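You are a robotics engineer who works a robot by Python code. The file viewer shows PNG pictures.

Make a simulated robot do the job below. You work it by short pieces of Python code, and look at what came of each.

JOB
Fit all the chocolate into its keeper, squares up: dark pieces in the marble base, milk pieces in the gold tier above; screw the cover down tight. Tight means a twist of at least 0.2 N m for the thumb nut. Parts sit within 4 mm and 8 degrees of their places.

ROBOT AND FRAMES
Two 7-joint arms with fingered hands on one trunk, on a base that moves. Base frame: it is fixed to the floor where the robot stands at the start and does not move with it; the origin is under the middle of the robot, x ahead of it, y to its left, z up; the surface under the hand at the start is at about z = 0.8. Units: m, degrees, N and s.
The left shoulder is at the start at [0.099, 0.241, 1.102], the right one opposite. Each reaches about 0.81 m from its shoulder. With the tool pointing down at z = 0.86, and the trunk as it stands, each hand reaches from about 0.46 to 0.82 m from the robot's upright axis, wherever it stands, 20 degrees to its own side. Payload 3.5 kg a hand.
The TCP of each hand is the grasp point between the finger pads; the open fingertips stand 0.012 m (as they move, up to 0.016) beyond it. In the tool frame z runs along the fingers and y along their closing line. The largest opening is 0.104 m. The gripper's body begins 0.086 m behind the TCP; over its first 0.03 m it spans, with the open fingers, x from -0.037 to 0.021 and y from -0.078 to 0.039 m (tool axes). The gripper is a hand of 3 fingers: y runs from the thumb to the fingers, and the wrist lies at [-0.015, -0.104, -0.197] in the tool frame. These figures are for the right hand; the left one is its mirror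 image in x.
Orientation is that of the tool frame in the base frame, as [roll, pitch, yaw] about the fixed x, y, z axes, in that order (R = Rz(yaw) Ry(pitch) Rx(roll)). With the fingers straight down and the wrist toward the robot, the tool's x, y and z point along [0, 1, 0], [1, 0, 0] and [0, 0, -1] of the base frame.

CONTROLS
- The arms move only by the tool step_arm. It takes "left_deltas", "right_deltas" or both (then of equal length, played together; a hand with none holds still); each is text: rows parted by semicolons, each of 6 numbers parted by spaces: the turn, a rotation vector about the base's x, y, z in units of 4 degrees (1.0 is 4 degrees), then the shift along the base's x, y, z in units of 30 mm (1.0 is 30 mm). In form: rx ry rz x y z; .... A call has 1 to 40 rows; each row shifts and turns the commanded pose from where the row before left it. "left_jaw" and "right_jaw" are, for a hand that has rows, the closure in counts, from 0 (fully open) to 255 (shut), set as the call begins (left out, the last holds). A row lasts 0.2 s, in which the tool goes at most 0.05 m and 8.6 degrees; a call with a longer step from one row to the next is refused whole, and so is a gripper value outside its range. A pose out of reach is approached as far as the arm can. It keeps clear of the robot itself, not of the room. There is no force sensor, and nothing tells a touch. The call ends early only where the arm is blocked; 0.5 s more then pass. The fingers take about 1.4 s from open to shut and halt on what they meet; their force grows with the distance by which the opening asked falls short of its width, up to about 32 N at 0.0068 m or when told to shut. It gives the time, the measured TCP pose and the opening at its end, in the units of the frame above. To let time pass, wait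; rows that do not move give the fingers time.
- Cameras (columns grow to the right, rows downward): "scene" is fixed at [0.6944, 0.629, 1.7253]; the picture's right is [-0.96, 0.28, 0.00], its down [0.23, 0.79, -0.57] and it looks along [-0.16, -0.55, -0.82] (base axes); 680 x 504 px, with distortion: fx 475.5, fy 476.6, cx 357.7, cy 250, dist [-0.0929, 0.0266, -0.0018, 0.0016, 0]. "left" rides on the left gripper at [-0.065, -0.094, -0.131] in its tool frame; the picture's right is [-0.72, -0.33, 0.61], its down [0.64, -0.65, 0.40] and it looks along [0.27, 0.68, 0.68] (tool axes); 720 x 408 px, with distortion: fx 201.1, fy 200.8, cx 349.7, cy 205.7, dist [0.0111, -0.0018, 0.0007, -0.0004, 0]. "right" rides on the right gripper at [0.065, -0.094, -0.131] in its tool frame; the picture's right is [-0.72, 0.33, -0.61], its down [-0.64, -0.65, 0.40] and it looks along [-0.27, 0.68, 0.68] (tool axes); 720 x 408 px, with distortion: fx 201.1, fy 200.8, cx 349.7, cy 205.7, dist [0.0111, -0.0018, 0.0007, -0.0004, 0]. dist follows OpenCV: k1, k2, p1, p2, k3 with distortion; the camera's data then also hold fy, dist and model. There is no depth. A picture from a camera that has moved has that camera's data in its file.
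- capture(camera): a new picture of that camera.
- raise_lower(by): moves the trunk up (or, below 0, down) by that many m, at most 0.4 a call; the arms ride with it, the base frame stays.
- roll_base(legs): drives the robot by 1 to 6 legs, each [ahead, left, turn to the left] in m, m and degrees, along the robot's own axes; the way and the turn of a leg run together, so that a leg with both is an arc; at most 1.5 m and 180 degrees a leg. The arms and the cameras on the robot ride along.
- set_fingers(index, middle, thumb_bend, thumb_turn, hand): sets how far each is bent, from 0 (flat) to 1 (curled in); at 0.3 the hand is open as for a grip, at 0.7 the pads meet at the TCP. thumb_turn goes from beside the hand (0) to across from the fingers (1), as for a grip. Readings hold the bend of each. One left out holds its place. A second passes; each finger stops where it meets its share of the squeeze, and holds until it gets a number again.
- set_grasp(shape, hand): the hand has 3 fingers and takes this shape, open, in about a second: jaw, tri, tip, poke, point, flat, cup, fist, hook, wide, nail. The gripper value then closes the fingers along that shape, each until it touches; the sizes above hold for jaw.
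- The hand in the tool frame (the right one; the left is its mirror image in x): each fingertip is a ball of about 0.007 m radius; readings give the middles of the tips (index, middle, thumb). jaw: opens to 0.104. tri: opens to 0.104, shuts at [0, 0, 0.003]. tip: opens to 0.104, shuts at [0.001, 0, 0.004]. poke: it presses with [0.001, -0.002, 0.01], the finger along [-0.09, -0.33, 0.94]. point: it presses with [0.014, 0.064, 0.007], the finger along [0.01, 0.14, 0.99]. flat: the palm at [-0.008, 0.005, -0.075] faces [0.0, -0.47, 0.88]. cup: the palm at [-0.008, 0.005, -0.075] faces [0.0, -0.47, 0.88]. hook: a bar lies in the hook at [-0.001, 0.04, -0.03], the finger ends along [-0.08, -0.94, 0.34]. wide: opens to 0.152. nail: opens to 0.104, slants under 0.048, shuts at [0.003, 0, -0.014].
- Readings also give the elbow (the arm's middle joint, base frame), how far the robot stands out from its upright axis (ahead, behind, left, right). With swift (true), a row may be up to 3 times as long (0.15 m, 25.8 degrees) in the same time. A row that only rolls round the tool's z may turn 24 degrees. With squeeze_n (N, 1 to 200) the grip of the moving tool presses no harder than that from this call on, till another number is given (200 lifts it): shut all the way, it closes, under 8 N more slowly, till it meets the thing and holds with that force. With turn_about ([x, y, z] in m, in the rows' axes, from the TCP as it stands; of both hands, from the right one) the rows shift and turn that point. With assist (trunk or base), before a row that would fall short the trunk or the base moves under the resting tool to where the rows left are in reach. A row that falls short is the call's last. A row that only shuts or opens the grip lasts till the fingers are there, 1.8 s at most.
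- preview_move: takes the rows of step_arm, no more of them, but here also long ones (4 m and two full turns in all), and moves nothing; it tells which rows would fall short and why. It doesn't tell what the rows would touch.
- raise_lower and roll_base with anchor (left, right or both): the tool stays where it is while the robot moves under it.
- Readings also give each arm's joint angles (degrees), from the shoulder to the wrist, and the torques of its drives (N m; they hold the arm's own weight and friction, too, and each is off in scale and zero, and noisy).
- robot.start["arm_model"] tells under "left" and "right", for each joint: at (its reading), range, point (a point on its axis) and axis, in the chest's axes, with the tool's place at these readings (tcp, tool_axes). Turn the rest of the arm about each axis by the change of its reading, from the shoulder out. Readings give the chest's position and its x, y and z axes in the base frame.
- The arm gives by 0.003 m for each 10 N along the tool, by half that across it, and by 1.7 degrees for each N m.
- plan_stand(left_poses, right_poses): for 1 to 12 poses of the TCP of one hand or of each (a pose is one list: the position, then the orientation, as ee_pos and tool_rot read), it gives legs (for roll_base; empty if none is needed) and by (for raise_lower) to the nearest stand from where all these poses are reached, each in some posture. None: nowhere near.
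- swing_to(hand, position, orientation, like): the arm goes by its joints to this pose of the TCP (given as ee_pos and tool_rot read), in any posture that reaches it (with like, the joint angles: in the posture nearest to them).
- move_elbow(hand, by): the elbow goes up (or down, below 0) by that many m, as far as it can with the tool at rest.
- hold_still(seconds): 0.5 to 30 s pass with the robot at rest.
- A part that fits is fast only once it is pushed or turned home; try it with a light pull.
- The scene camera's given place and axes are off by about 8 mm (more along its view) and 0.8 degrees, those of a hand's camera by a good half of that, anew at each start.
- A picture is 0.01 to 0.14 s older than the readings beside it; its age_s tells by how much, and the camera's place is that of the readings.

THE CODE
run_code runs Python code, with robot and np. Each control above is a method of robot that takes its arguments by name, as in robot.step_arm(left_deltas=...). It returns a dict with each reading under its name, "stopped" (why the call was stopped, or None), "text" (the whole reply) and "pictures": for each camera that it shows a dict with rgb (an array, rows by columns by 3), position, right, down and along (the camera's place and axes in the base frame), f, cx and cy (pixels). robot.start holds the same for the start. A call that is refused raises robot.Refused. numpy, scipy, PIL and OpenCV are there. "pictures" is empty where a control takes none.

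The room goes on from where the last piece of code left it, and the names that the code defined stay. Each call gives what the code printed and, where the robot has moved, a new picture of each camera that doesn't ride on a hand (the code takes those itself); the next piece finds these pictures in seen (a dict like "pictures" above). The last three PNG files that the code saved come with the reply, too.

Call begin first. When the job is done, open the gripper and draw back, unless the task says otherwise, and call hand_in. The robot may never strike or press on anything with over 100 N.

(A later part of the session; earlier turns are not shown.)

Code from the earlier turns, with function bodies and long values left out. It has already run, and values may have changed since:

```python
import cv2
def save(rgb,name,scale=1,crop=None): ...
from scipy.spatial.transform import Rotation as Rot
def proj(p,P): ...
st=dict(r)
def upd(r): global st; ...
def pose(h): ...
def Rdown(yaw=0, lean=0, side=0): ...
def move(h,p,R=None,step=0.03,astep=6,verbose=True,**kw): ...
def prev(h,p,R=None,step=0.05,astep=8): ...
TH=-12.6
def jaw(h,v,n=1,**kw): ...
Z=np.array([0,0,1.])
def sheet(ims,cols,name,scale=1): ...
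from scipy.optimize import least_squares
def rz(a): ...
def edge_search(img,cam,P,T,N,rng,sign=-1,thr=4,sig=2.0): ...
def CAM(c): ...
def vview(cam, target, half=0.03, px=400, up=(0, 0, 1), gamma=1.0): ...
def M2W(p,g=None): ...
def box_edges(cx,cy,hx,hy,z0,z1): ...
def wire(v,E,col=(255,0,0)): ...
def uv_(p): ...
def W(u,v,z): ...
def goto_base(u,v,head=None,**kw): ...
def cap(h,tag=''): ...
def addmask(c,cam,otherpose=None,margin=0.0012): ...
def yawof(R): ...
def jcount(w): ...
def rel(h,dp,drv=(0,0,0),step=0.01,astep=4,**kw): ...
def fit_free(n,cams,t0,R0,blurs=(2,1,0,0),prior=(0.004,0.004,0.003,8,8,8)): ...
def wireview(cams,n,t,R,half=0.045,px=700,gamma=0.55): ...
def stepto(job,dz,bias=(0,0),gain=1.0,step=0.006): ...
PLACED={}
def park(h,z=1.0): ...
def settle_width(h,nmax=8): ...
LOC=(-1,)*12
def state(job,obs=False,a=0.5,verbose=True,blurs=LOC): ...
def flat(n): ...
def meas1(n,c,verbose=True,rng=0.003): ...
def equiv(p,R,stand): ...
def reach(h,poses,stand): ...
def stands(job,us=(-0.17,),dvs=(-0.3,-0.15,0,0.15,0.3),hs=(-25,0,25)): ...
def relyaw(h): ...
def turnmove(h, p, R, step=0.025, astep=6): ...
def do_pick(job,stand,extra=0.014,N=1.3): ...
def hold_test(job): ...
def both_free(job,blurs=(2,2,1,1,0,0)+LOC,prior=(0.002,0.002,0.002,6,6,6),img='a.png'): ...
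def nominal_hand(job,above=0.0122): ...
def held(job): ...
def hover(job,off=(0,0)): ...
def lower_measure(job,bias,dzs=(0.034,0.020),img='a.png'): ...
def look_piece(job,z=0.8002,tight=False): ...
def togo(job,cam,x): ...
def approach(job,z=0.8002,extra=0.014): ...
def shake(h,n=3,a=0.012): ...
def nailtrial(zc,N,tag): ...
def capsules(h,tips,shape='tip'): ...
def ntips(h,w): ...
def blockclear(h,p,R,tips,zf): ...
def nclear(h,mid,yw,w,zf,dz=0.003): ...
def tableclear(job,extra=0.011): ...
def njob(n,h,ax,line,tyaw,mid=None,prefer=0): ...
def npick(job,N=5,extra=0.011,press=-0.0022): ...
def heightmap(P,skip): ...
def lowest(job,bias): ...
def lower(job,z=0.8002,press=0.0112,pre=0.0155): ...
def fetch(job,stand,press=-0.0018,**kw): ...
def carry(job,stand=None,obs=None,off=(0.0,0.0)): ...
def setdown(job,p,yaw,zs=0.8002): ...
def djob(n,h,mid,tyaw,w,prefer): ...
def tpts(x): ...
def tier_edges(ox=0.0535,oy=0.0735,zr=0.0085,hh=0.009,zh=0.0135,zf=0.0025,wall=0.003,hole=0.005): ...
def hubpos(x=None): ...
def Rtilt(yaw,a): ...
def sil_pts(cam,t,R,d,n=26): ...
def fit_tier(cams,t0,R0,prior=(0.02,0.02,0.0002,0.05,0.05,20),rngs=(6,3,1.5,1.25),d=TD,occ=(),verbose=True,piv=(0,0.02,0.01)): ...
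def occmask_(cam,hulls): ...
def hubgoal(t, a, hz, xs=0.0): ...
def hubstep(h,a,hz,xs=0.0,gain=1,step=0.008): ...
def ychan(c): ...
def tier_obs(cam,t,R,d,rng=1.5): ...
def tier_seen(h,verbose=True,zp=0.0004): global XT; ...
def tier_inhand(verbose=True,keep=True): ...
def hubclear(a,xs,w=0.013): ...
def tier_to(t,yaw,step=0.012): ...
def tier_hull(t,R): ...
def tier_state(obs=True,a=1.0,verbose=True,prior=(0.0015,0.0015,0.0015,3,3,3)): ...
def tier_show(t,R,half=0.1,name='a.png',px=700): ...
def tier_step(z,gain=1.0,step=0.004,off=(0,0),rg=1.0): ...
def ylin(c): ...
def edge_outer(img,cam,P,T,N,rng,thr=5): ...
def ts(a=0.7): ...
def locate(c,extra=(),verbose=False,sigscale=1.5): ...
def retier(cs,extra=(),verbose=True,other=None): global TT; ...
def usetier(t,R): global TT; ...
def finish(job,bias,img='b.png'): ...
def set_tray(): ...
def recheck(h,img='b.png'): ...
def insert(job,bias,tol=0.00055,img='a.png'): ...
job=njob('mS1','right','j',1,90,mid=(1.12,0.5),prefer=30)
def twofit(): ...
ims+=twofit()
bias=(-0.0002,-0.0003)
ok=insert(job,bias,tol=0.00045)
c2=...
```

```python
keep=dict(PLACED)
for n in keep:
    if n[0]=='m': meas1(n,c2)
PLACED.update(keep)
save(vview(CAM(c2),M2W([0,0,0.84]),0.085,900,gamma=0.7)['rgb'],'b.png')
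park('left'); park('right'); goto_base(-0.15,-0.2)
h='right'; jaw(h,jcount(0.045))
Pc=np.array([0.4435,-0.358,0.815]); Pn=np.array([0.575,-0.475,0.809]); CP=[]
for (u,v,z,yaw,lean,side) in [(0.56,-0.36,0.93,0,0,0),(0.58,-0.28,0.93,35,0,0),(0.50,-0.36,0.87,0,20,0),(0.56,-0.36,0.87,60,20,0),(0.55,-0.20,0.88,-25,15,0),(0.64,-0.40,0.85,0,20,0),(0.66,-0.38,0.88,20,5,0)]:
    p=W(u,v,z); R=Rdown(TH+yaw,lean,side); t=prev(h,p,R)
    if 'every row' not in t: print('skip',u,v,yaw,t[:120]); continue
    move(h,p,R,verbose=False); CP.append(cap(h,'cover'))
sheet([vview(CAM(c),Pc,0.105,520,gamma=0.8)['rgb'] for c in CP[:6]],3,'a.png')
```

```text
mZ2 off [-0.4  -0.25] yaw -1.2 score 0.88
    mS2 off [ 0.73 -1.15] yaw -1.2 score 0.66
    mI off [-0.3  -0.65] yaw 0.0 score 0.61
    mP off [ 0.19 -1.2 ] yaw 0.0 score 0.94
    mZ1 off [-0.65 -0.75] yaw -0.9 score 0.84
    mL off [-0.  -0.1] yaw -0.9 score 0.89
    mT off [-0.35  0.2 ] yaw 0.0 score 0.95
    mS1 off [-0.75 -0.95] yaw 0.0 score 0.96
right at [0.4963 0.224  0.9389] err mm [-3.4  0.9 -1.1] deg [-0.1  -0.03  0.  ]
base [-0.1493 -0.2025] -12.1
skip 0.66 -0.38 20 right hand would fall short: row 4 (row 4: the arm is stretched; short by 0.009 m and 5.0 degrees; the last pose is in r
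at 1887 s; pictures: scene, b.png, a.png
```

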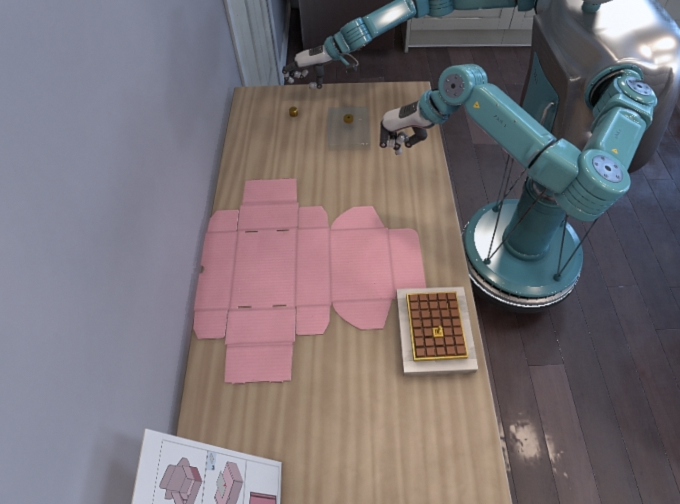

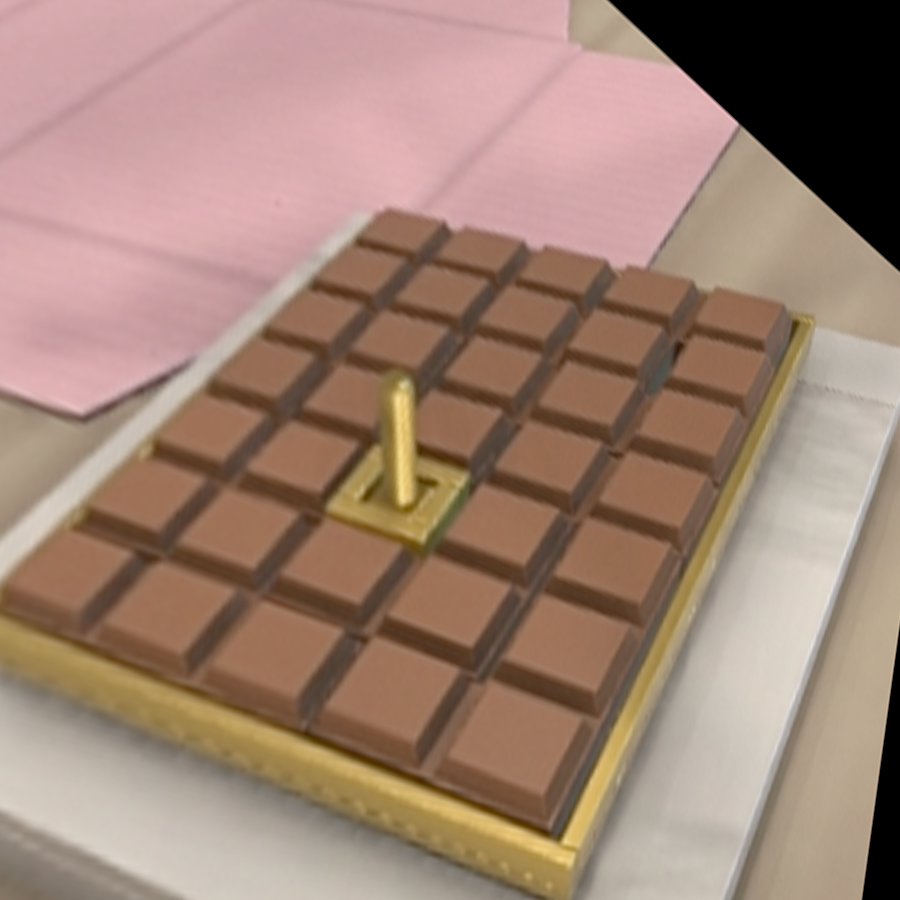

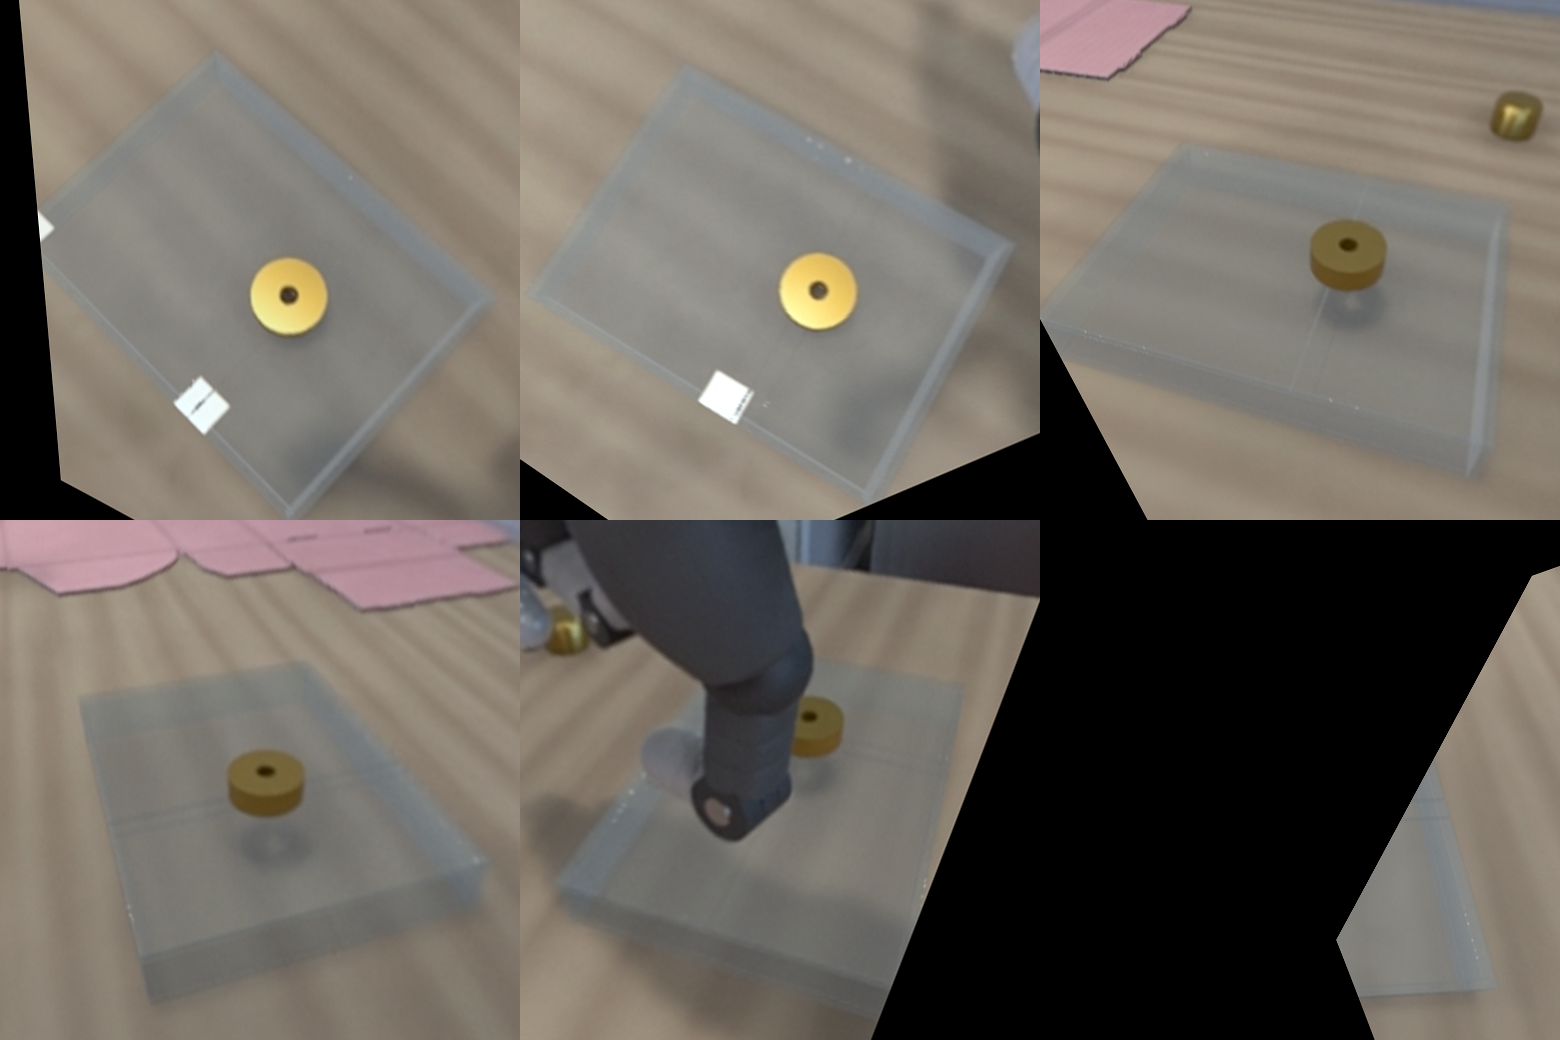

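```python
VC=[vview(CAM(c),Pc,0.105,520,gamma=0.8) for c in CP]
def cpts(x):
    cx,cy,yw,ox,oy,zt,hy,zb,hx=x
    L=dict(FL=(ox,oy,zt),FR=(ox,-oy,zt),NR=(-ox,-oy,zt),NL=(-ox,oy,zt),NRb=(-ox,-oy,0),FRb=(ox,-oy,0),FLb=(ox,oy,0),H=(hx,hy,zb))
    return {k:np.array([cx,cy,0.8002])+rz(yw)@v for k,v in L.items()}
obs=[(0,'FL',216,50),(0,'FR',495,299),(0,'NR',291,518),(0,'H',289,295),(1,'FL',166,63),(1,'FR',497,243),(1,'NR',349,501),(1,'NL',8,298),(1,'H',298,290),
(2,'FL',142,143),(2,'FR',470,206),(2,'NRb',435,478),(2,'H',308,245),(3,'NL',79,177),(3,'FL',310,139),(3,'FR',489,339),(3,'FRb',478,387),(3,'NR',143,437),(3,'NRb',153,481),(3,'H',266,251),(4,'FL',35,364),(4,'NR',444,168),(4,'H',289,197)]
def f(x):
    P=cpts(x[:9]); sh=x[9:].reshape(-1,2)
    return np.r_[np.concatenate([proj(VC[i],P[k])+sh[i]-[a,b] for i,k,a,b in obs])/1.5,sh.ravel()/2.0]
so=least_squares(f,np.r_[0.4435,-0.358,TH,0.058,0.078,0.022,-0.02,0.032,0,np.zeros(10)],x_scale=np.r_[1e-3,1e-3,1,[1e-3]*6,np.ones(10)])
xc=so.x[:9]; print(np.round(xc*[1,1,1,1e3,1e3,1e3,1e3,1e3,1e3],4),np.round(so.x[9:],1),np.sqrt((so.fun[:-10]**2).mean())*1.5)
def circ(cx,cy,r,z,n=32):
    a=np.linspace(0,2*np.pi,n+1); P=np.c_[cx+r*np.cos(a),cy+r*np.sin(a),np.full(n+1,z)]; return np.stack([P[:-1],P[1:]],1)
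def cover_edges(ox,oy,zt,zb,rb=0.014,rh=0.0035,hy=0.02):
    return np.vstack([box_edges(0,0,ox,oy,0,zt),circ(0,hy,rb,zb),circ(0,hy,rb,zt),circ(0,hy,rh,zb)])
t=np.r_[xc[:2],0.8002]; R=rz(xc[2]); E=cover_edges(xc[3],xc[4],xc[5],xc[7],hy=xc[6])@R.T+t
def enh(im):
    a=im.astype(float); m=a.mean((0,1)); return np.ascontiguousarray(np.clip((a-m)*2.5+130,0,255).astype(np.uint8))
ims=[]
for c in (CP[1],CP[2],CP[3]):
    v=vview(CAM(c),t+R@[0,-0.02,0.028],0.022,500,gamma=0.8); ims.append(wire(v,E)['rgb'])
for c,q in ((CP[1],[-0.055,-0.075,0.02]),(CP[1],[0.055,-0.075,0.015]),(CP[2],[-0.055,-0.075,0.012])):
    v=vview(CAM(c),t+R@q,0.02,500,gamma=0.8); v['rgb']=enh(v['rgb']); ims.append(wire(v,E)['rgb'])
sheet(ims,3,'a.png')
```

```text
[  0.4388  -0.3567 -14.4603  57.1295  76.7515  21.6776 -20.1326  33.1619  -0.4717] [-0.6 -0.  -0.9  1.2  1.  -0.6  1.8 -3.   0.6 -0.3] 1.8395362203552592
at 1887 s; pictures: a.png
```

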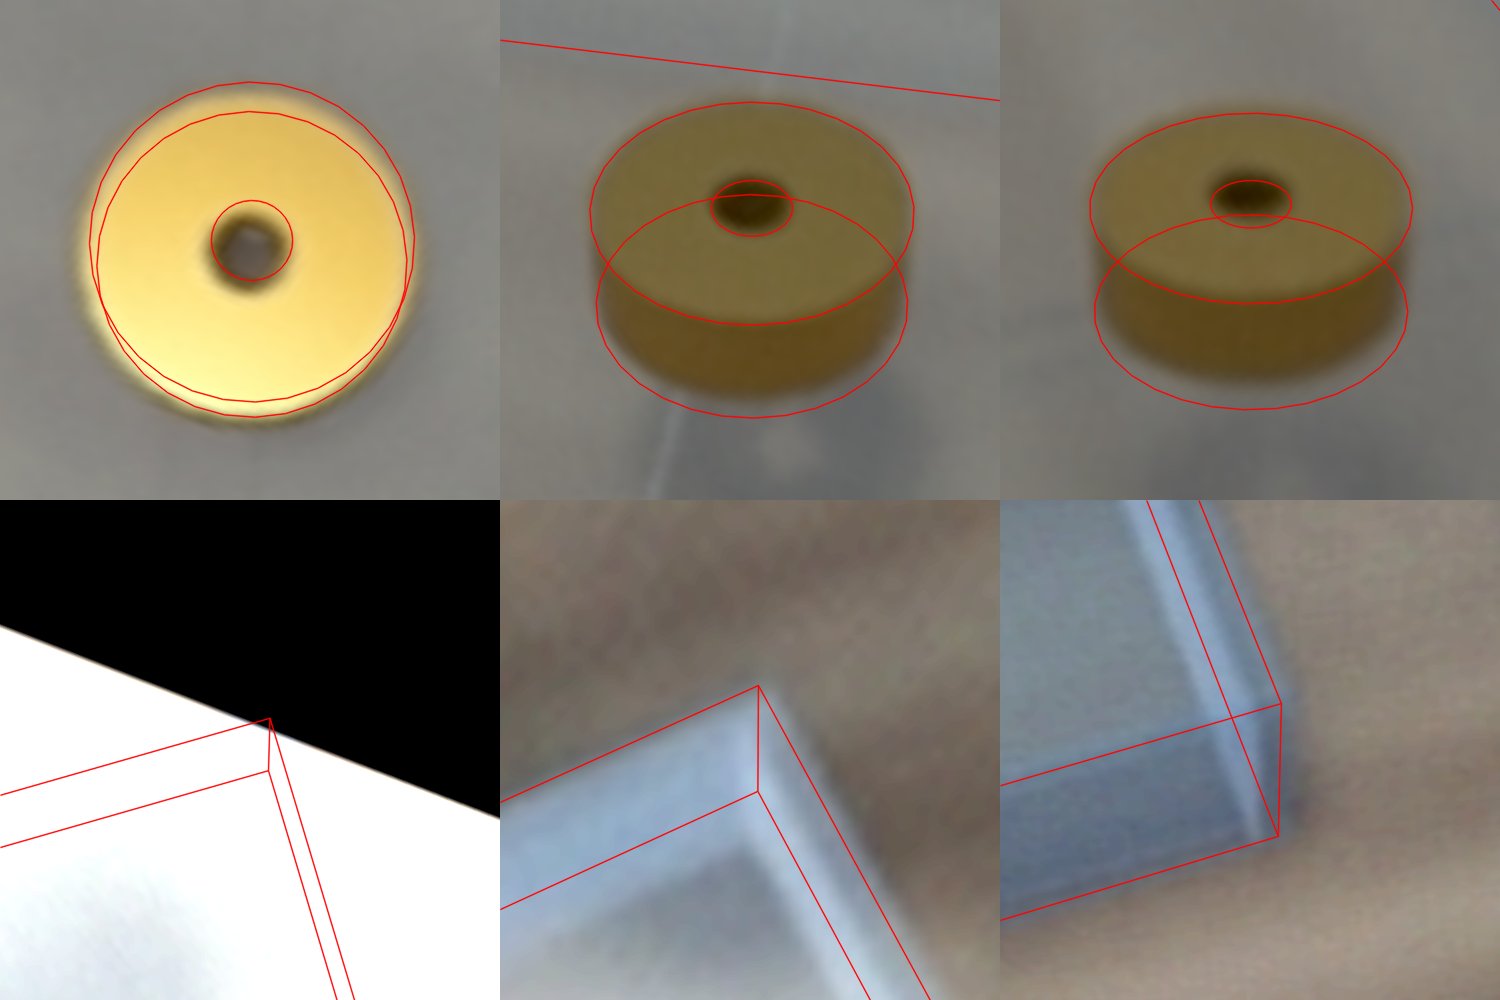

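```python
CD=dict(ox=0.058,oy=0.078,zr=0.0235,zb=0.0335,rb=0.014)
def bchan(c):
    a=np.asarray(c['rgb'],float); return 300*(a[...,2]-a[...,0])/(a.sum(2)+30)
def cyl_pts(cam,t,R,cen,r,z0,z1,n=40):
    a=np.linspace(0,2*np.pi,n,endpoint=False); N=np.c_[np.cos(a),np.sin(a),0*a]; T=np.c_[-np.sin(a),np.cos(a),0*a]; P=np.r_[cen,z1]+r*N
    cp=R.T@(cam['position']-t); d=cp-P; fc=(d*N).sum(1)/np.linalg.norm(d,axis=1); P[fc>0,2]=z0
    return P,T,N
def grab_edges(cam,img,P,T,N,t,R,rng,thr,occ=(),outer=False,sign=-1):
    m=cv2.dilate((cam['mask']|(occmask_(cam,occ)>0)).astype(np.uint8),np.ones((3,3),np.uint8))>0
    uv=np.round(proj(cam,P@R.T+t)).astype(int); ins=(uv[:,0]>4)&(uv[:,0]<715)&(uv[:,1]>4)&(uv[:,1]<403); ins[ins]=~m[uv[ins,1],uv[ins,0]]
    P,T,N=P[ins],T[ins],N[ins]
    if len(P)<2: return None
    q,n,ok,b=edge_outer(img,cam,P@R.T+t,T@R.T,N@R.T,rng,thr=thr) if outer else edge_search(img,cam,P@R.T+t,T@R.T,N@R.T,rng,sign=sign,thr=thr)
    return cam,P[ok],N[ok],q[ok],n[ok]
def cover_obs(cam,t,R,rng,box=True,occ=()):
    out=[]
    if 'bch' not in cam: cam['bch']=cv2.GaussianBlur(bchan(cam),(0,0),0.6); cam['ych']=ylin(cam)
    if box:
        P,T,N=sil_pts(cam,t,R,CD,n=40); o=grab_edges(cam,cam['bch'],P,T,N,t,R,rng,1.5,occ)
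        if o: out.append(o+('box',))
    P,T,N=cyl_pts(cam,t,R,[0,0.02],CD['rb'],CD['zr'],CD['zb']); o=grab_edges(cam,cam['ych'],P,T,N,t,R,min(rng,4),5,occ,outer=True)
    if o: out.append(o+('boss',))
    return out
def fit_gen(obsf,cams,t0,R0,prior,rngs,piv,verbose=True,name=''):
    x=np.zeros(6); sc=np.array([1e-3]*3+[1]*3); piv=np.array(piv)
    def pz(x):
        R=Rot.from_rotvec(R0@x[3:],degrees=True).as_matrix()@R0; return t0+R0@piv+R0@x[:3]-R@piv,R
    for rng in rngs:
        t,R=pz(x); D=sum([obsf(cam,t,R,rng) for cam in cams],[]); s=max(0.3,rng/4)
        def res(x):
            t,R=pz(x); return np.concatenate([((proj(o[0],o[1]@R.T+t)-o[3])*o[4]).sum(1) for o in D])
        def f(y):
            e=res(y*sc)/s; return np.r_[0.5*np.sign(e)*np.sqrt(np.log1p(e*e)),y*sc/np.array(prior)]
        so=least_squares(f,x/sc,max_nfev=20); x=so.x*sc
    e=res(x); sd=np.sqrt(np.diag(np.linalg.inv(so.jac.T@so.jac)))
    if verbose: print('  ',name,'fit n',[len(o[1]) for o in D],'med %.2f'%np.median(abs(e)),'change',np.round(x/sc,2),'sd',np.round(sd,2))
    return pz(x)+(D,)
XC=np.array([xc[0],xc[1],xc[2]+180]); DD=[]
for c in CP[:5]:
    t,R,D=fit_gen(cover_obs,[addmask(c,CAM(c))],np.r_[XC[:2],0.8002],rz(XC[2]),(0.02,0.02,0.001,0.1,0.1,10),(5,3,2,1.5),(0,0.02,0.03)); DD.append((t,R,D))
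def f(y):
    dx,dy,dzr,dzb,drb=y[:5]*1e-3; out=[]; pr=[]
    for k,(t,R,D) in enumerate(DD):
        a=y[5+6*k:11+6*k]; R2=Rot.from_rotvec(a[3:],degrees=True).as_matrix()@R; t2=np.r_[t[:2],0.8002]+a[:3]*1e-3; pr+=[a[2]/0.6,a[3]/0.15,a[4]/0.15]
        for cm,P,N,q,n,kind in D:
            if kind=='box': P2=P+N*np.array([dx,dy,0]); P2[P[:,2]>0.004,2]+=dzr
            else: P2=P+N*drb; P2[:,2]+=np.where(P[:,2]>0.03,dzb,dzr)
            e=((proj(cm,P2@R2.T+t2)-q)*n).sum(1)/0.3; out.append(0.5*np.sign(e)*np.sqrt(np.log1p(e*e)))
    return np.r_[np.concatenate(out),pr]
so=least_squares(f,np.zeros(5+6*len(DD)),max_nfev=30); print(np.round(so.x[:5],2),np.round(np.sqrt(np.diag(np.linalg.inv(so.jac.T@so.jac)))[:5],2),np.round(so.x[7::6],1))
y=np.clip(bchan(CP[1])*5+200,0,255).astype(np.uint8); save(np.dstack([y]*3),'a.png',2)
```

```text
fit n [150, 40] med 0.12 change [ 0.51 -0.02 -1.73  0.04 -0.03  0.1 ] sd [0.07 0.09 0.22 0.09 0.1  0.08]
    fit n [157, 40] med 0.13 change [ 0.93 -0.02 -2.2   0.05 -0.01  0.04] sd [0.07 0.09 0.22 0.09 0.1  0.08]
    fit n [158, 40] med 0.14 change [-0.21 -0.27 -0.49 -0.01 -0.03 -0.07] sd [0.12 0.1  0.16 0.09 0.08 0.1 ]
    fit n [160, 40] med 0.29 change [-0.7  -2.14 -1.46  0.15 -0.01 -0.2 ] sd [0.11 0.28 0.27 0.09 0.09 0.13]
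    fit n [106, 17] med 0.19 change [ 0.42  0.53 -0.35 -0.04  0.02  0.02] sd [0.1  0.23 0.29 0.09 0.1  0.14]
[-0.47 -0.71  0.3   0.75 -0.6 ] [0.11 0.15 0.26 0.24 0.08] [ 0.  -0.4  0.3 -0.6  0.5]
at 1887 s; pictures: a.png
```

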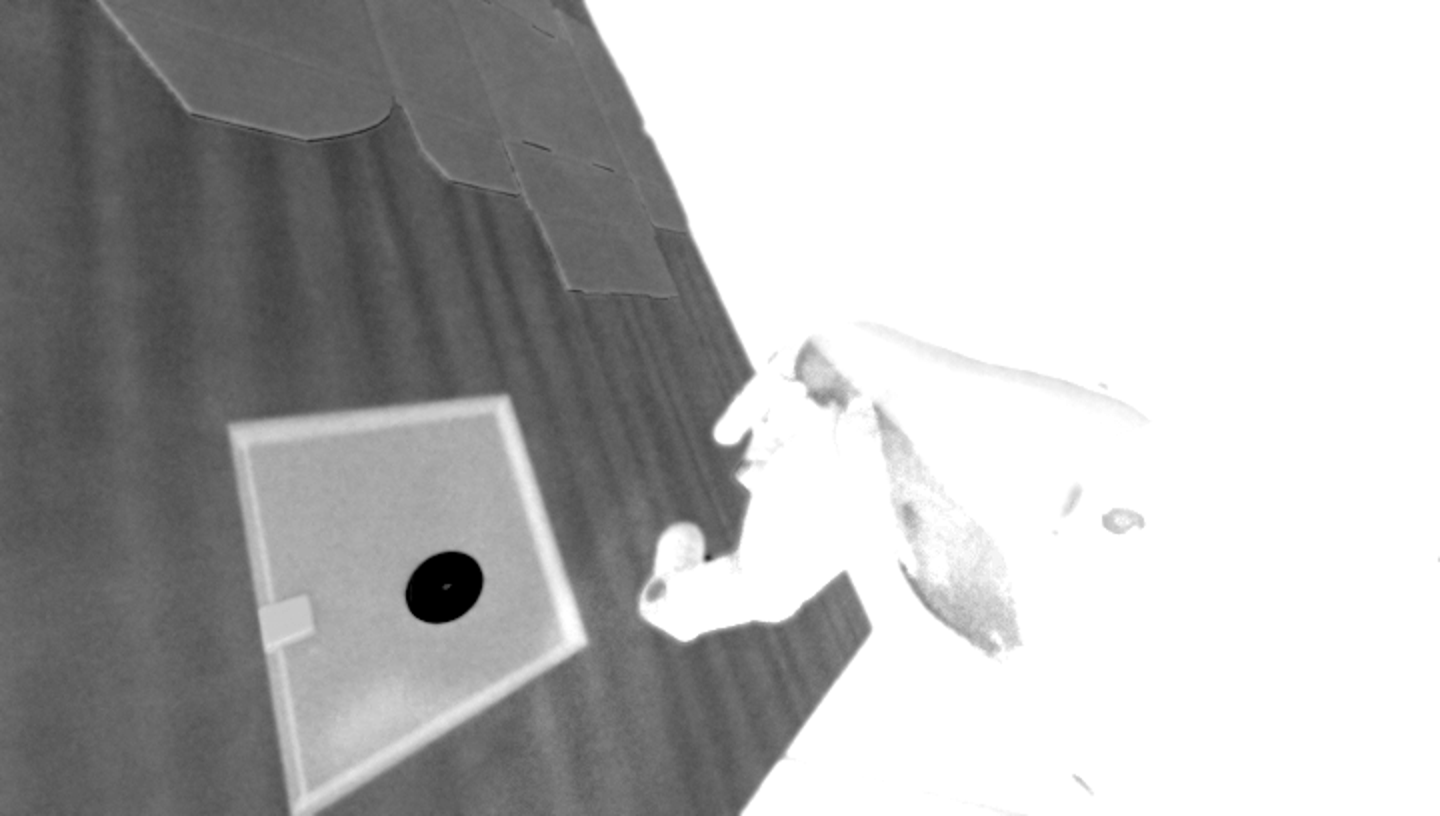

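```python
CD.update(ox=0.0574,oy=0.0774,zr=0.0238,zb=0.0341,rb=0.0135); CE=cover_edges(0.0574,0.0774,0.0238,0.0341,0.0135,0.0034)
XC=np.array([np.mean([d[0][0] for d in DD]),np.mean([d[0][1] for d in DD]),XC[2]]); print(XC,uv_(XC[:2]))
park('right')
pb=np.r_[XC[:2],0.82]+rz(XC[2])@[0,0.02,0]; y0=XC[2]+90-360
for stand in[(-0.12,-0.05,-20),(-0.10,0.0,-25),(-0.12,-0.15,-15),(-0.08,-0.1,-10),(-0.08,-0.1,0)]:
    ps=[(pb+0.1*Z,Rdown(y0+45)),(pb+0.1*Z,Rdown(y0)),(pb,Rdown(y0)),(pb+0.02*Z,Rdown(y0+60)),(pb+0.02*Z,Rdown(y0+120)),(pb+0.02*Z,Rdown(y0+180))]
    print(stand,[reach('right',ps[:k],stand)[0] for k in(3,5,6)])
```

```text
[  0.4387  -0.3563 165.5397] [ 0.5059 -0.252 ]
right at [ 0.3065 -0.5258  1.0046] err mm [ 2.3 -4.1  4.6] deg [-0.   0.1  0.4]
(-0.12, -0.05, -20) [False, False, False]
(-0.1, 0.0, -25) [False, False, False]
(-0.12, -0.15, -15) [False, False, False]
(-0.08, -0.1, -10) [True, True, True]
(-0.08, -0.1, 0) [True, True, True]
at 1890 s; pictures: scene
```

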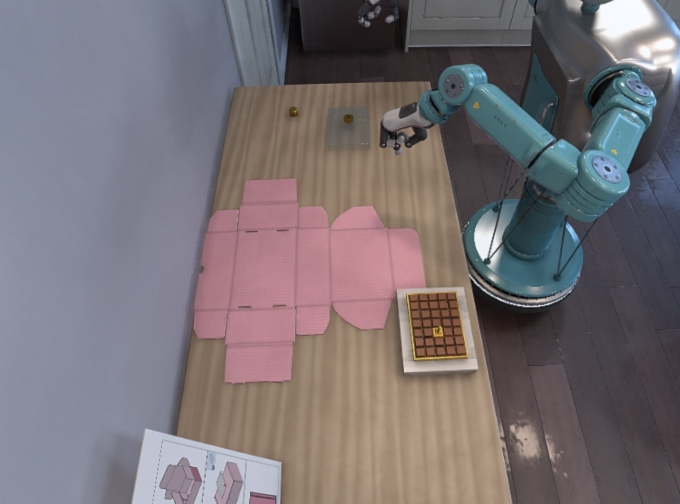

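```python
goto_base(-0.08,-0.07,TH)
h='right'; jaw(h,jcount(0.039))
def cover_seen(h,verbose=False,zp=0.0008,rngs=(8,5,3,2,1.5)):
    global XC
    c=cap(h,'cover'); cam=addmask(c,CAM(c))
    t,R,D=fit_gen(cover_obs,[cam],np.r_[XC[:2],0.8002],rz(XC[2]),(0.02,0.02,zp,0.1,0.1,10),rngs,(0,0.02,0.03),verbose)
    XC=np.r_[t[:2],np.degrees(np.arctan2(R[1,0],R[0,0]))]; return c,cam,t
def bossgoal(t,hz):
    R=Rdown(XC[2]+90); return t+rz(XC[2])@[0,0.02,CD['zr']+hz]-R@[0.003,0,-0.014],R
def bossstep(h,hz,gain=1,step=0.008):
    c,cam,t=cover_seen(h); p,R=bossgoal(t,hz); dp=p-cam['tcp']; dr=Rot.from_matrix(R@cam['R'].T).as_rotvec(degrees=True)
    print('  to go',np.round(rz(XC[2]).T@dp*1e3,1),np.round(dr,1),'z %.4f'%t[2])
    if gain: rel(h,dp*gain,dr*gain,step=step)
    return dp,c,cam,t
p,R=bossgoal(np.r_[XC[:2],0.8002],0.075); turnmove(h,p+0.02*Z,Rdown(TH-45)); turnmove(h,p,R)
cover_seen(h,True,rngs=(14,10,6,3,2,1.5))
for hz in(0.05,0.03,0.021): bossstep(h,hz)
c,cam,t=cover_seen(h,True); E=CE@rz(XC[2]).T+t
sheet([wire(vview(cam,t+rz(XC[2])@[0,0,0.02],0.11,700,gamma=0.8),E)['rgb'],wire(vview(cam,t+rz(XC[2])@[0,0.02,0.03],0.04,700,gamma=0.8),E)['rgb']],2,'a.png')
```

```text
base [-0.0765 -0.0669] -12.1
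    fit n [139, 40] med 0.17 change [-0.57  0.41 -0.46 -0.04  0.01  0.12] sd [0.13 0.07 0.23 0.09 0.1  0.09]
  to go [  1.3  -0.3 -26.4] [-0.1 -0.2  0.3] z 0.7998
  to go [  0.1  -0.2 -19.6] [ 0.1  0.4 -0.3] z 0.8008
  to go [ 0.9 -0.6 -9.7] [-0.1 -0.1  0.2] z 0.8007
    fit n [105, 32] med 0.18 change [ 0.17 -0.6   0.24 -0.06 -0.02  0.02] sd [0.12 0.06 0.19 0.09 0.1  0.1 ]
at 1901 s; pictures: scene, a.png
```

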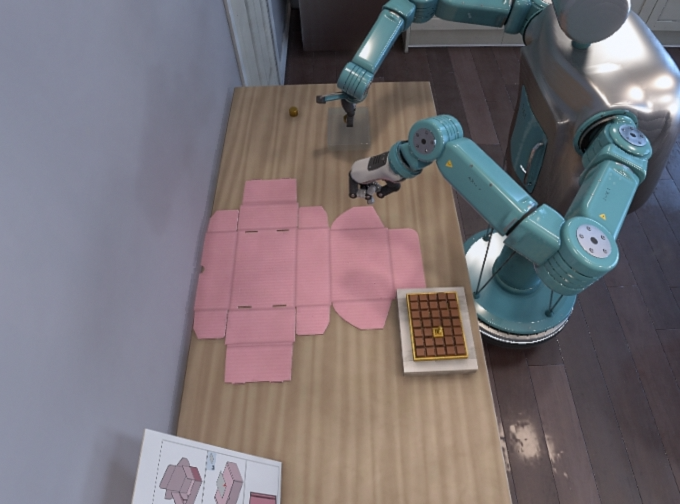

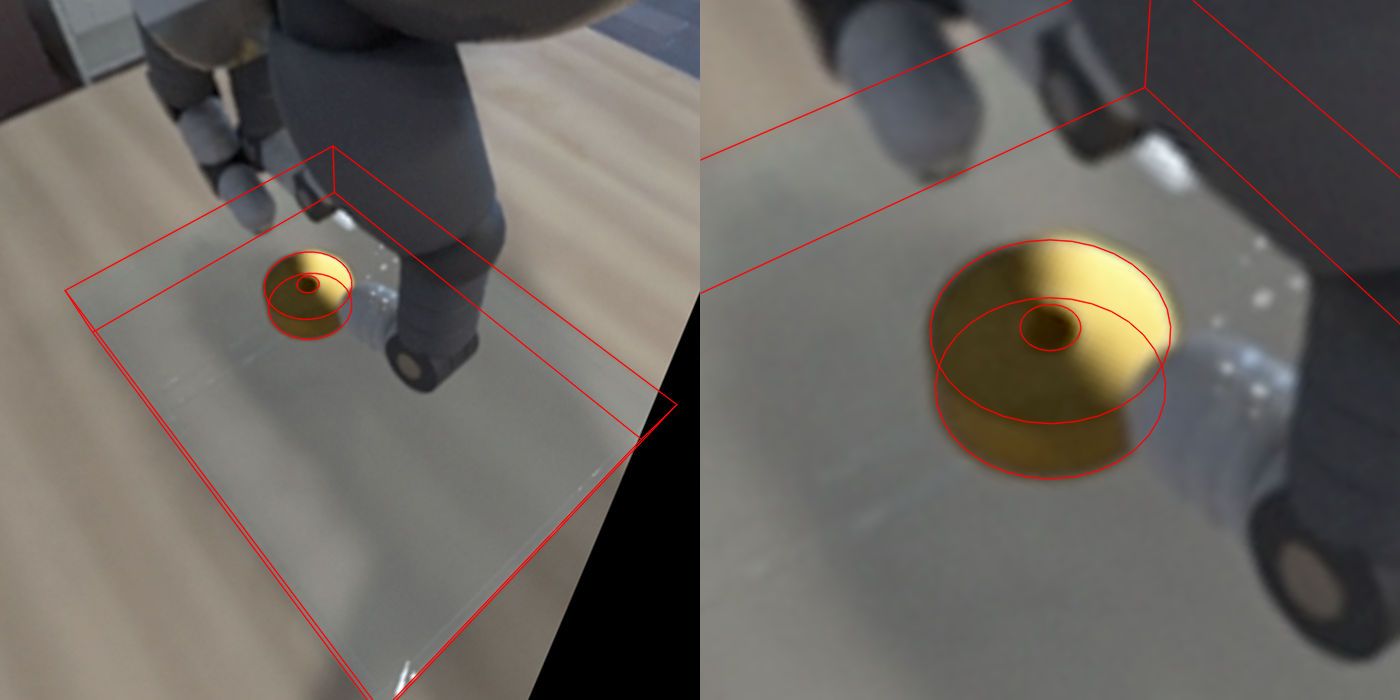

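```python
bossstep(h,0.014,step=0.004)
for it in range(6):
    dp,c,cam,t=bossstep(h,0.0098,gain=0); e=rz(XC[2]).T@dp
    if abs(e[0])<0.0007 and abs(e[1])<0.0018 and abs(e[2])<0.0007: break
    bossstep(h,0.0098,gain=0.8,step=0.002)
jaw(h,255,squeeze_n=14); upd(robot.hold_still(seconds=0.8)); print(settle_width(h)); c0,cam0,t0=cover_seen(h,True)
CJ=dict(h=h,th=cam0['R'].T@(t0-cam0['tcp']),Rh=cam0['R'].T@rz(XC[2]))
def cover_inhand(verbose=True,keep=True,cams2=(),rngs=(8,5,3,2,1.5),prior=(0.0015,0.0015,0.0015,5,5,4)):
    h=CJ['h']; c=cap(h,'cover'); cam=addmask(c,CAM(c)); t0=cam['tcp']+cam['R']@CJ['th']; R0=cam['R']@CJ['Rh']
    cams=[cam]+[addmask(x,CAM(x),(cam['tcp'],cam['R'])) for x in cams2]
    t,R,D=fit_gen(cover_obs,cams,t0,R0,prior,rngs,(0,0.02,0.028),verbose)
    if keep: CJ['th']=cam['R'].T@(t-cam['tcp']); CJ['Rh']=cam['R'].T@R
    cs=np.array([[a*0.0574,b*0.0774,0] for a in(1,-1) for b in(1,-1)])@R.T+t; CJ['cams']=cams
    if verbose: print('  corners z',np.round((cs[:,2]-0.8002)*1e3,1),'w',st[h+'_width'],'Rh',np.round(Rot.from_matrix(Rdown(90)@CJ['Rh']).as_rotvec(degrees=True),1))
    return c,cam,t,R
rel(h,[0,0,0.004],step=0.002); cover_inhand(); rel(h,[0,0,0.005],step=0.002); cover_inhand(); shake(h,2,0.008); upd(robot.hold_still(seconds=3)); c,cam,t,R=cover_inhand(); E=CE@R.T+t
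sheet([wire(vview(cam,t+R@[0,0,0.02],0.11,700,gamma=0.8),E)['rgb'],wire(vview(cam,t+R@[0,0.02,0.03],0.04,700,gamma=0.8),E)['rgb']],2,'a.png')
```

```text
to go [ 0.1 -0.5 -7.7] [-0.1 -0.1  0.1] z 0.8004
  to go [ 0.3  0.5 -3.3] [-0.1 -0.1 -0.4] z 0.7997
  to go [ 0.2  0.4 -3.3] [-0.1 -0.1 -0.4] z 0.7996
  to go [ 0.1  0.7 -0.7] [0.  0.4 0.2] z 0.8006
  to go [ 0.1  0.7 -0.8] [0.  0.4 0.2] z 0.8005
  to go [-1.   0.8 -0.8] [ 0.4 -0.1  0.1] z 0.8008
  to go [-1.1  0.8 -0.7] [ 0.4 -0.1  0.2] z 0.8010
  to go [-0.1 -0.3  0.2] [-0.1 -0.  -0.3] z 0.8000
0.022
    fit n [100, 17] med 0.13 change [-0.34 -0.79 -0.16 -0.03  0.    0.11] sd [0.12 0.06 0.18 0.09 0.09 0.1 ]
    fit n [101, 18] med 0.15 change [ 0.14  0.03 -0.73  0.7   0.68 -0.3 ] sd [0.21 0.08 0.21 0.36 0.47 0.1 ]
  corners z [3.  1.1 4.2 2.3] w 0.0215 Rh [ 0.8  0.7 -0.5]
    fit n [102, 21] med 0.14 change [-0.3  -0.03 -0.32  1.07 -0.06 -0.98] sd [0.21 0.08 0.2  0.34 0.46 0.1 ]
  corners z [ 8.8  4.  10.   5.2] w 0.0214 Rh [ 1.9  0.6 -1.5]
    fit n [102, 22] med 0.14 change [-0.68  0.16 -0.48  0.99  0.06 -0.8 ] sd [0.22 0.08 0.21 0.34 0.46 0.1 ]
  corners z [ 9.1  1.1 10.   2.1] w 0.0211 Rh [ 2.8  0.7 -2.3]
at 1913 s; pictures: scene, a.png
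```

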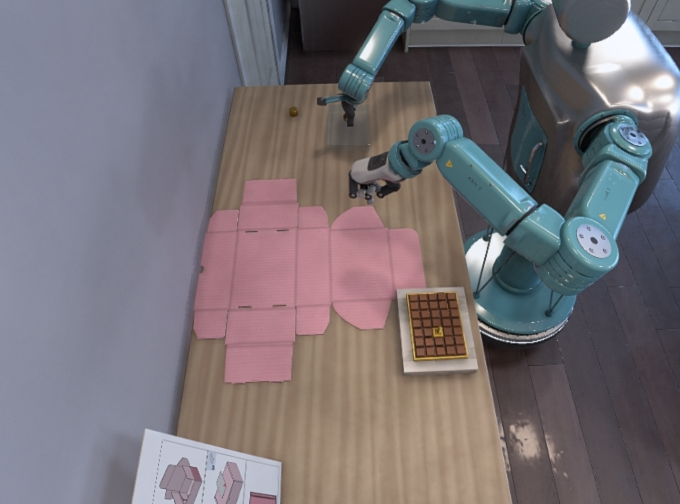

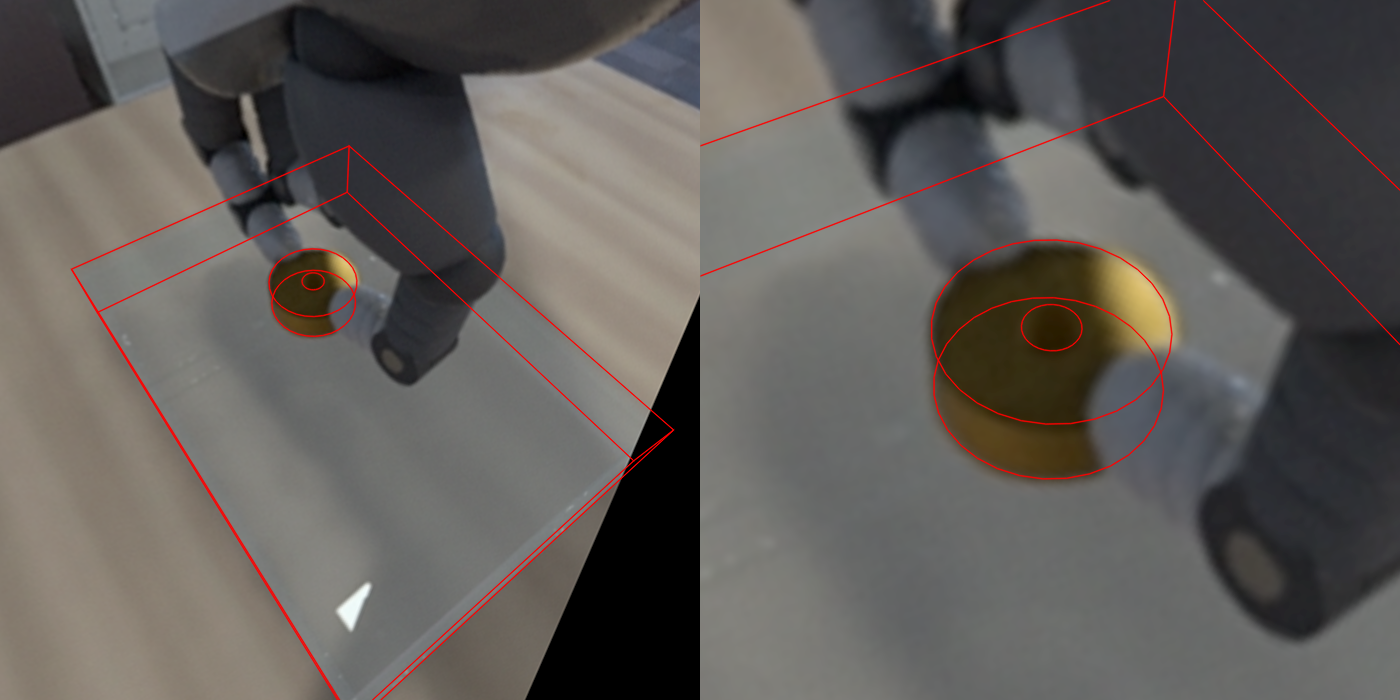

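```python
rel(h,[0,0,-0.0065],step=0.002); jaw(h,jcount(0.040)); upd(robot.hold_still(seconds=0.5)); rel(h,[0,0,0.035],step=0.006)
upd(robot.set_grasp(shape='jaw',hand=h)); jaw(h,jcount(0.040),squeeze_n=10); print(st['right_fingertips'],st['right_width'])
def bossgoal(t,hz):
    R=Rdown(XC[2]+90); return t+rz(XC[2])@[0,0.02,CD['zr']+hz]-R@[-0.002,0.0005,0.0035],R
cover_seen(h,True,rngs=(14,10,6,3,2,1.5))
for hz in(0.022,0.013): bossstep(h,hz,step=0.005)
for it in range(6):
    dp,c,cam,t=bossstep(h,0.0076,gain=0); e=rz(XC[2]).T@dp
    if abs(e[0])<0.0008 and abs(e[1])<0.0018 and abs(e[2])<0.0006: break
    bossstep(h,0.0076,gain=0.8,step=0.002)
print((cam['tcp']+np.array(st['right_fingertips'])@cam['R'].T)[:,2]-t[2]-CD['zr'])
jaw(h,255,squeeze_n=14); upd(robot.hold_still(seconds=0.8)); print(settle_width(h)); c0,cam0,t0=cover_seen(h,True)
print(st['right_fingertips'],(cam0['tcp']+np.array(st['right_fingertips'])@cam0['R'].T)[:,2]-t0[2]-CD['zr'])
CJ=dict(h=h,th=cam0['R'].T@(t0-cam0['tcp']),Rh=cam0['R'].T@rz(XC[2]))
rel(h,[0,0,0.004],step=0.002); cover_inhand(); rel(h,[0,0,0.005],step=0.002); cover_inhand(); shake(h,2,0.008); upd(robot.hold_still(seconds=3)); c,cam,t,R=cover_inhand(); E=CE@R.T+t
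sheet([wire(vview(cam,t+R@[0,0,0.02],0.11,700,gamma=0.8),E)['rgb'],wire(vview(cam,t+R@[0,0.02,0.03],0.04,700,gamma=0.8),E)['rgb']],2,'a.png')
```

```text
[[0.0056, 0.0252, 0.0042], [-0.0105, 0.0267, 0.0049], [-0.0003, -0.027, 0.0025]] 0.0387
    fit n [116, 34] med 0.19 change [-0.12  0.17  0.73 -0.05 -0.03 -2.3 ] sd [0.12 0.06 0.22 0.09 0.1  0.09]
  to go [-7.5 -1.8 -6.8] [ 0.  -0.2 -2.4] z 0.8008
  to go [ 0.4 -1.  -9.7] [-0.3  0.1  0. ] z 0.8016
  to go [ 1.5  0.8 -4.9] [ 0.3 -0.2 -0.1] z 0.8011
  to go [ 1.4  0.8 -4.9] [ 0.3 -0.2 -0.1] z 0.8012
  to go [-0.9  1.  -1.5] [-0.1  0.1 -0.1] z 0.8006
  to go [-0.9  1.  -1.4] [-0.1  0.1 -0.1] z 0.8007
  to go [-0.1 -0.1 -0.5] [-0.1  0.1 -0. ] z 0.8008
[0.0075 0.0085 0.0086]
0.0223
    fit n [108, 7] med 0.14 change [ 0.66  0.05  0.27 -0.06 -0.03  0.49] sd [0.13 0.06 0.25 0.09 0.1  0.1 ]
[[0.0063, 0.0159, 0.0025], [-0.0107, 0.0188, 0.004], [-0.0001, -0.0168, 0.0023]] [0.0092 0.0077 0.0095]
    fit n [108, 7] med 0.11 change [ 0.02  0.22  0.08 -0.38  1.68  0.99] sd [0.25 0.08 0.23 0.45 0.62 0.1 ]
  corners z [1.5 2.5 4.8 5.8] w 0.0221 Rh [-0.2  1.6  1.5]
    fit n [108, 7] med 0.10 change [ 0.54 -0.63 -0.17  0.35 -0.77  0.97] sd [0.24 0.09 0.23 0.46 0.6  0.11]
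  corners z [ 8.6  8.7 10.4 10.5] w 0.0215 Rh [0.1 0.9 2.4]
    fit n [107, 7] med 0.11 change [-0.13 -0.13 -0.11 -0.18  0.58 -1.42] sd [0.25 0.08 0.22 0.44 0.62 0.11]
  corners z [ 7.8  7.8 10.9 10.9] w 0.021 Rh [-0.1  1.4  1. ]
at 1934 s; pictures: scene, a.png
```

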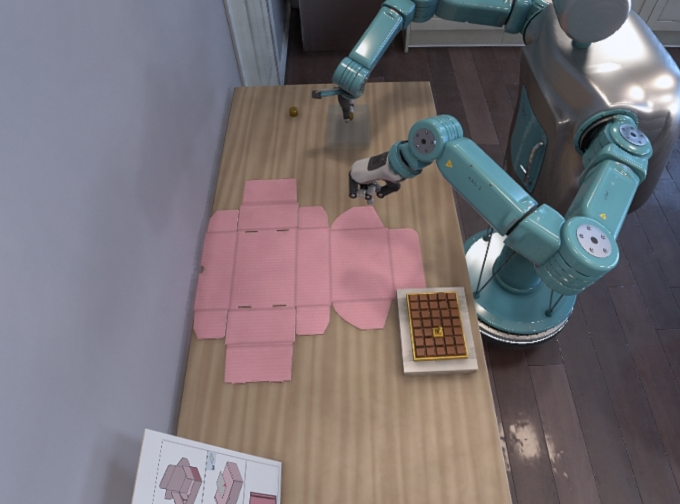

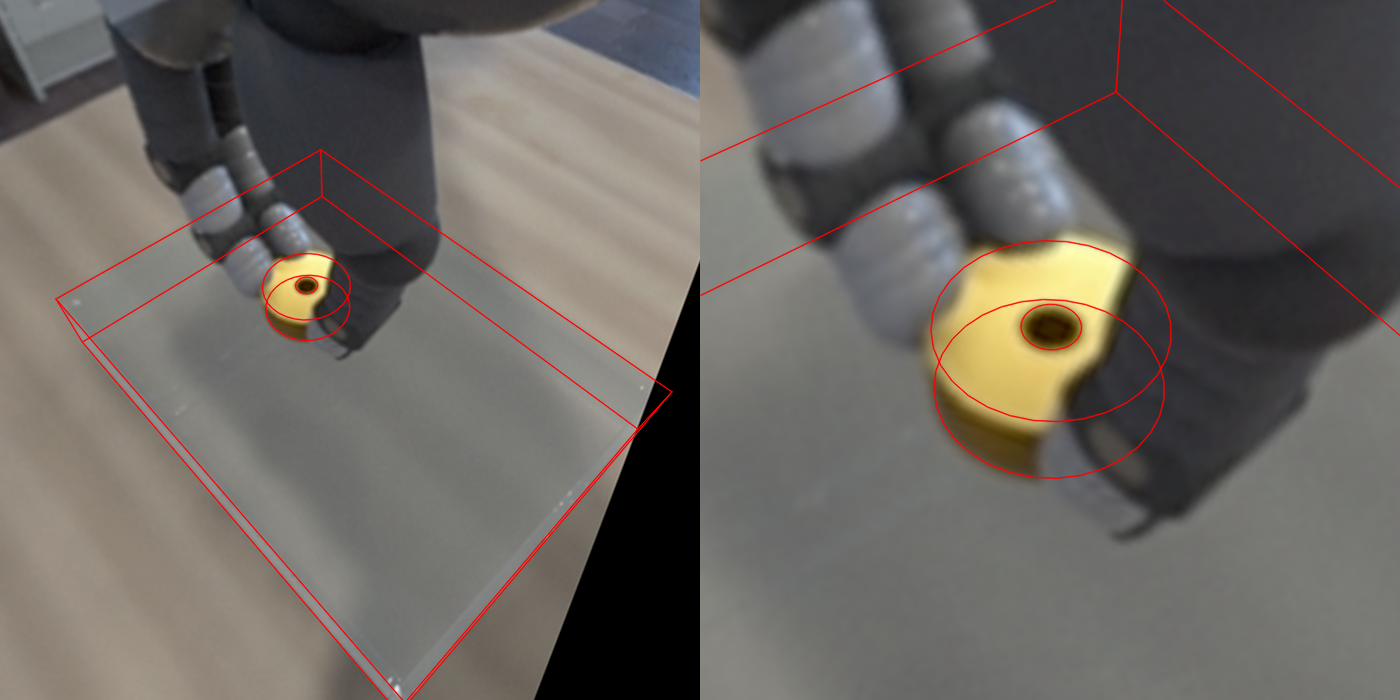

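```python
p,R0=pose(h); y0=yawof(R0)
for k in(1,2,3):
    turnmove(h,p+0.003*Z,Rdown(y0+60*k),astep=4); cover_inhand(); print('   th',np.round(CJ['th']*1e3,1),st['right_fingertips'])
upd(robot.hold_still(seconds=10)); c,cam,t,R=cover_inhand(); print('   th',np.round(CJ['th']*1e3,1),st['right_fingertips'])
E=CE@R.T+t
sheet([wire(vview(cam,t+R@[0,0,0.02],0.11,700,gamma=0.8),E)['rgb'],wire(vview(cam,t+R@[0,0.02,0.03],0.04,700,gamma=0.8),E)['rgb']],2,'a.png')
```

```text
fit n [108, 8] med 0.13 change [0.05 0.31 0.16 0.04 0.05 1.39] sd [0.21 0.09 0.21 0.43 0.53 0.11]
  corners z [10.8 10.2 13.6 13. ] w 0.0209 Rh [-0.   1.5  2.4]
   th [ -3.3 -19.7  35.6] [[0.0077, 0.015, 0.0022], [-0.0111, 0.0168, 0.0036], [0.0004, -0.0161, 0.0018]]
    fit n [108, 8] med 0.07 change [-0.15 -0.14  0.07  0.7  -0.77  0.12] sd [0.2  0.09 0.19 0.38 0.49 0.1 ]
  corners z [13.4 11.9 15.  13.5] w 0.0209 Rh [0.7 0.7 2.5]
   th [ -3.5 -19.5  35.8] [[0.0077, 0.015, 0.0022], [-0.0111, 0.0168, 0.0036], [0.0004, -0.0161, 0.0018]]
    fit n [108, 7] med 0.10 change [-0.08 -0.07 -0.2  -0.06 -0.38 -1.47] sd [0.23 0.08 0.21 0.38 0.54 0.11]
  corners z [12.6 10.  13.5 10.8] w 0.0212 Rh [0.7 0.4 1. ]
   th [ -3.1 -19.6  35.9] [[0.0059, 0.0151, 0.0022], [-0.0111, 0.0168, 0.0036], [0.0017, -0.0175, 0.0018]]
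    fit n [110, 8] med 0.12 change [ 0.96  0.07 -0.28  0.85 -0.52  4.17] sd [0.21 0.12 0.2  0.42 0.49 0.11]
  corners z [13.8  8.9 13.4  8.6] w 0.0203 Rh [ 1.5 -0.2  5.2]
   th [ -5.8 -19.   36.5] [[0.0059, 0.0151, 0.0022], [-0.0098, 0.017, 0.0029], [-0.0011, -0.0185, 0.003]]
at 1954 s; pictures: scene, a.png
```

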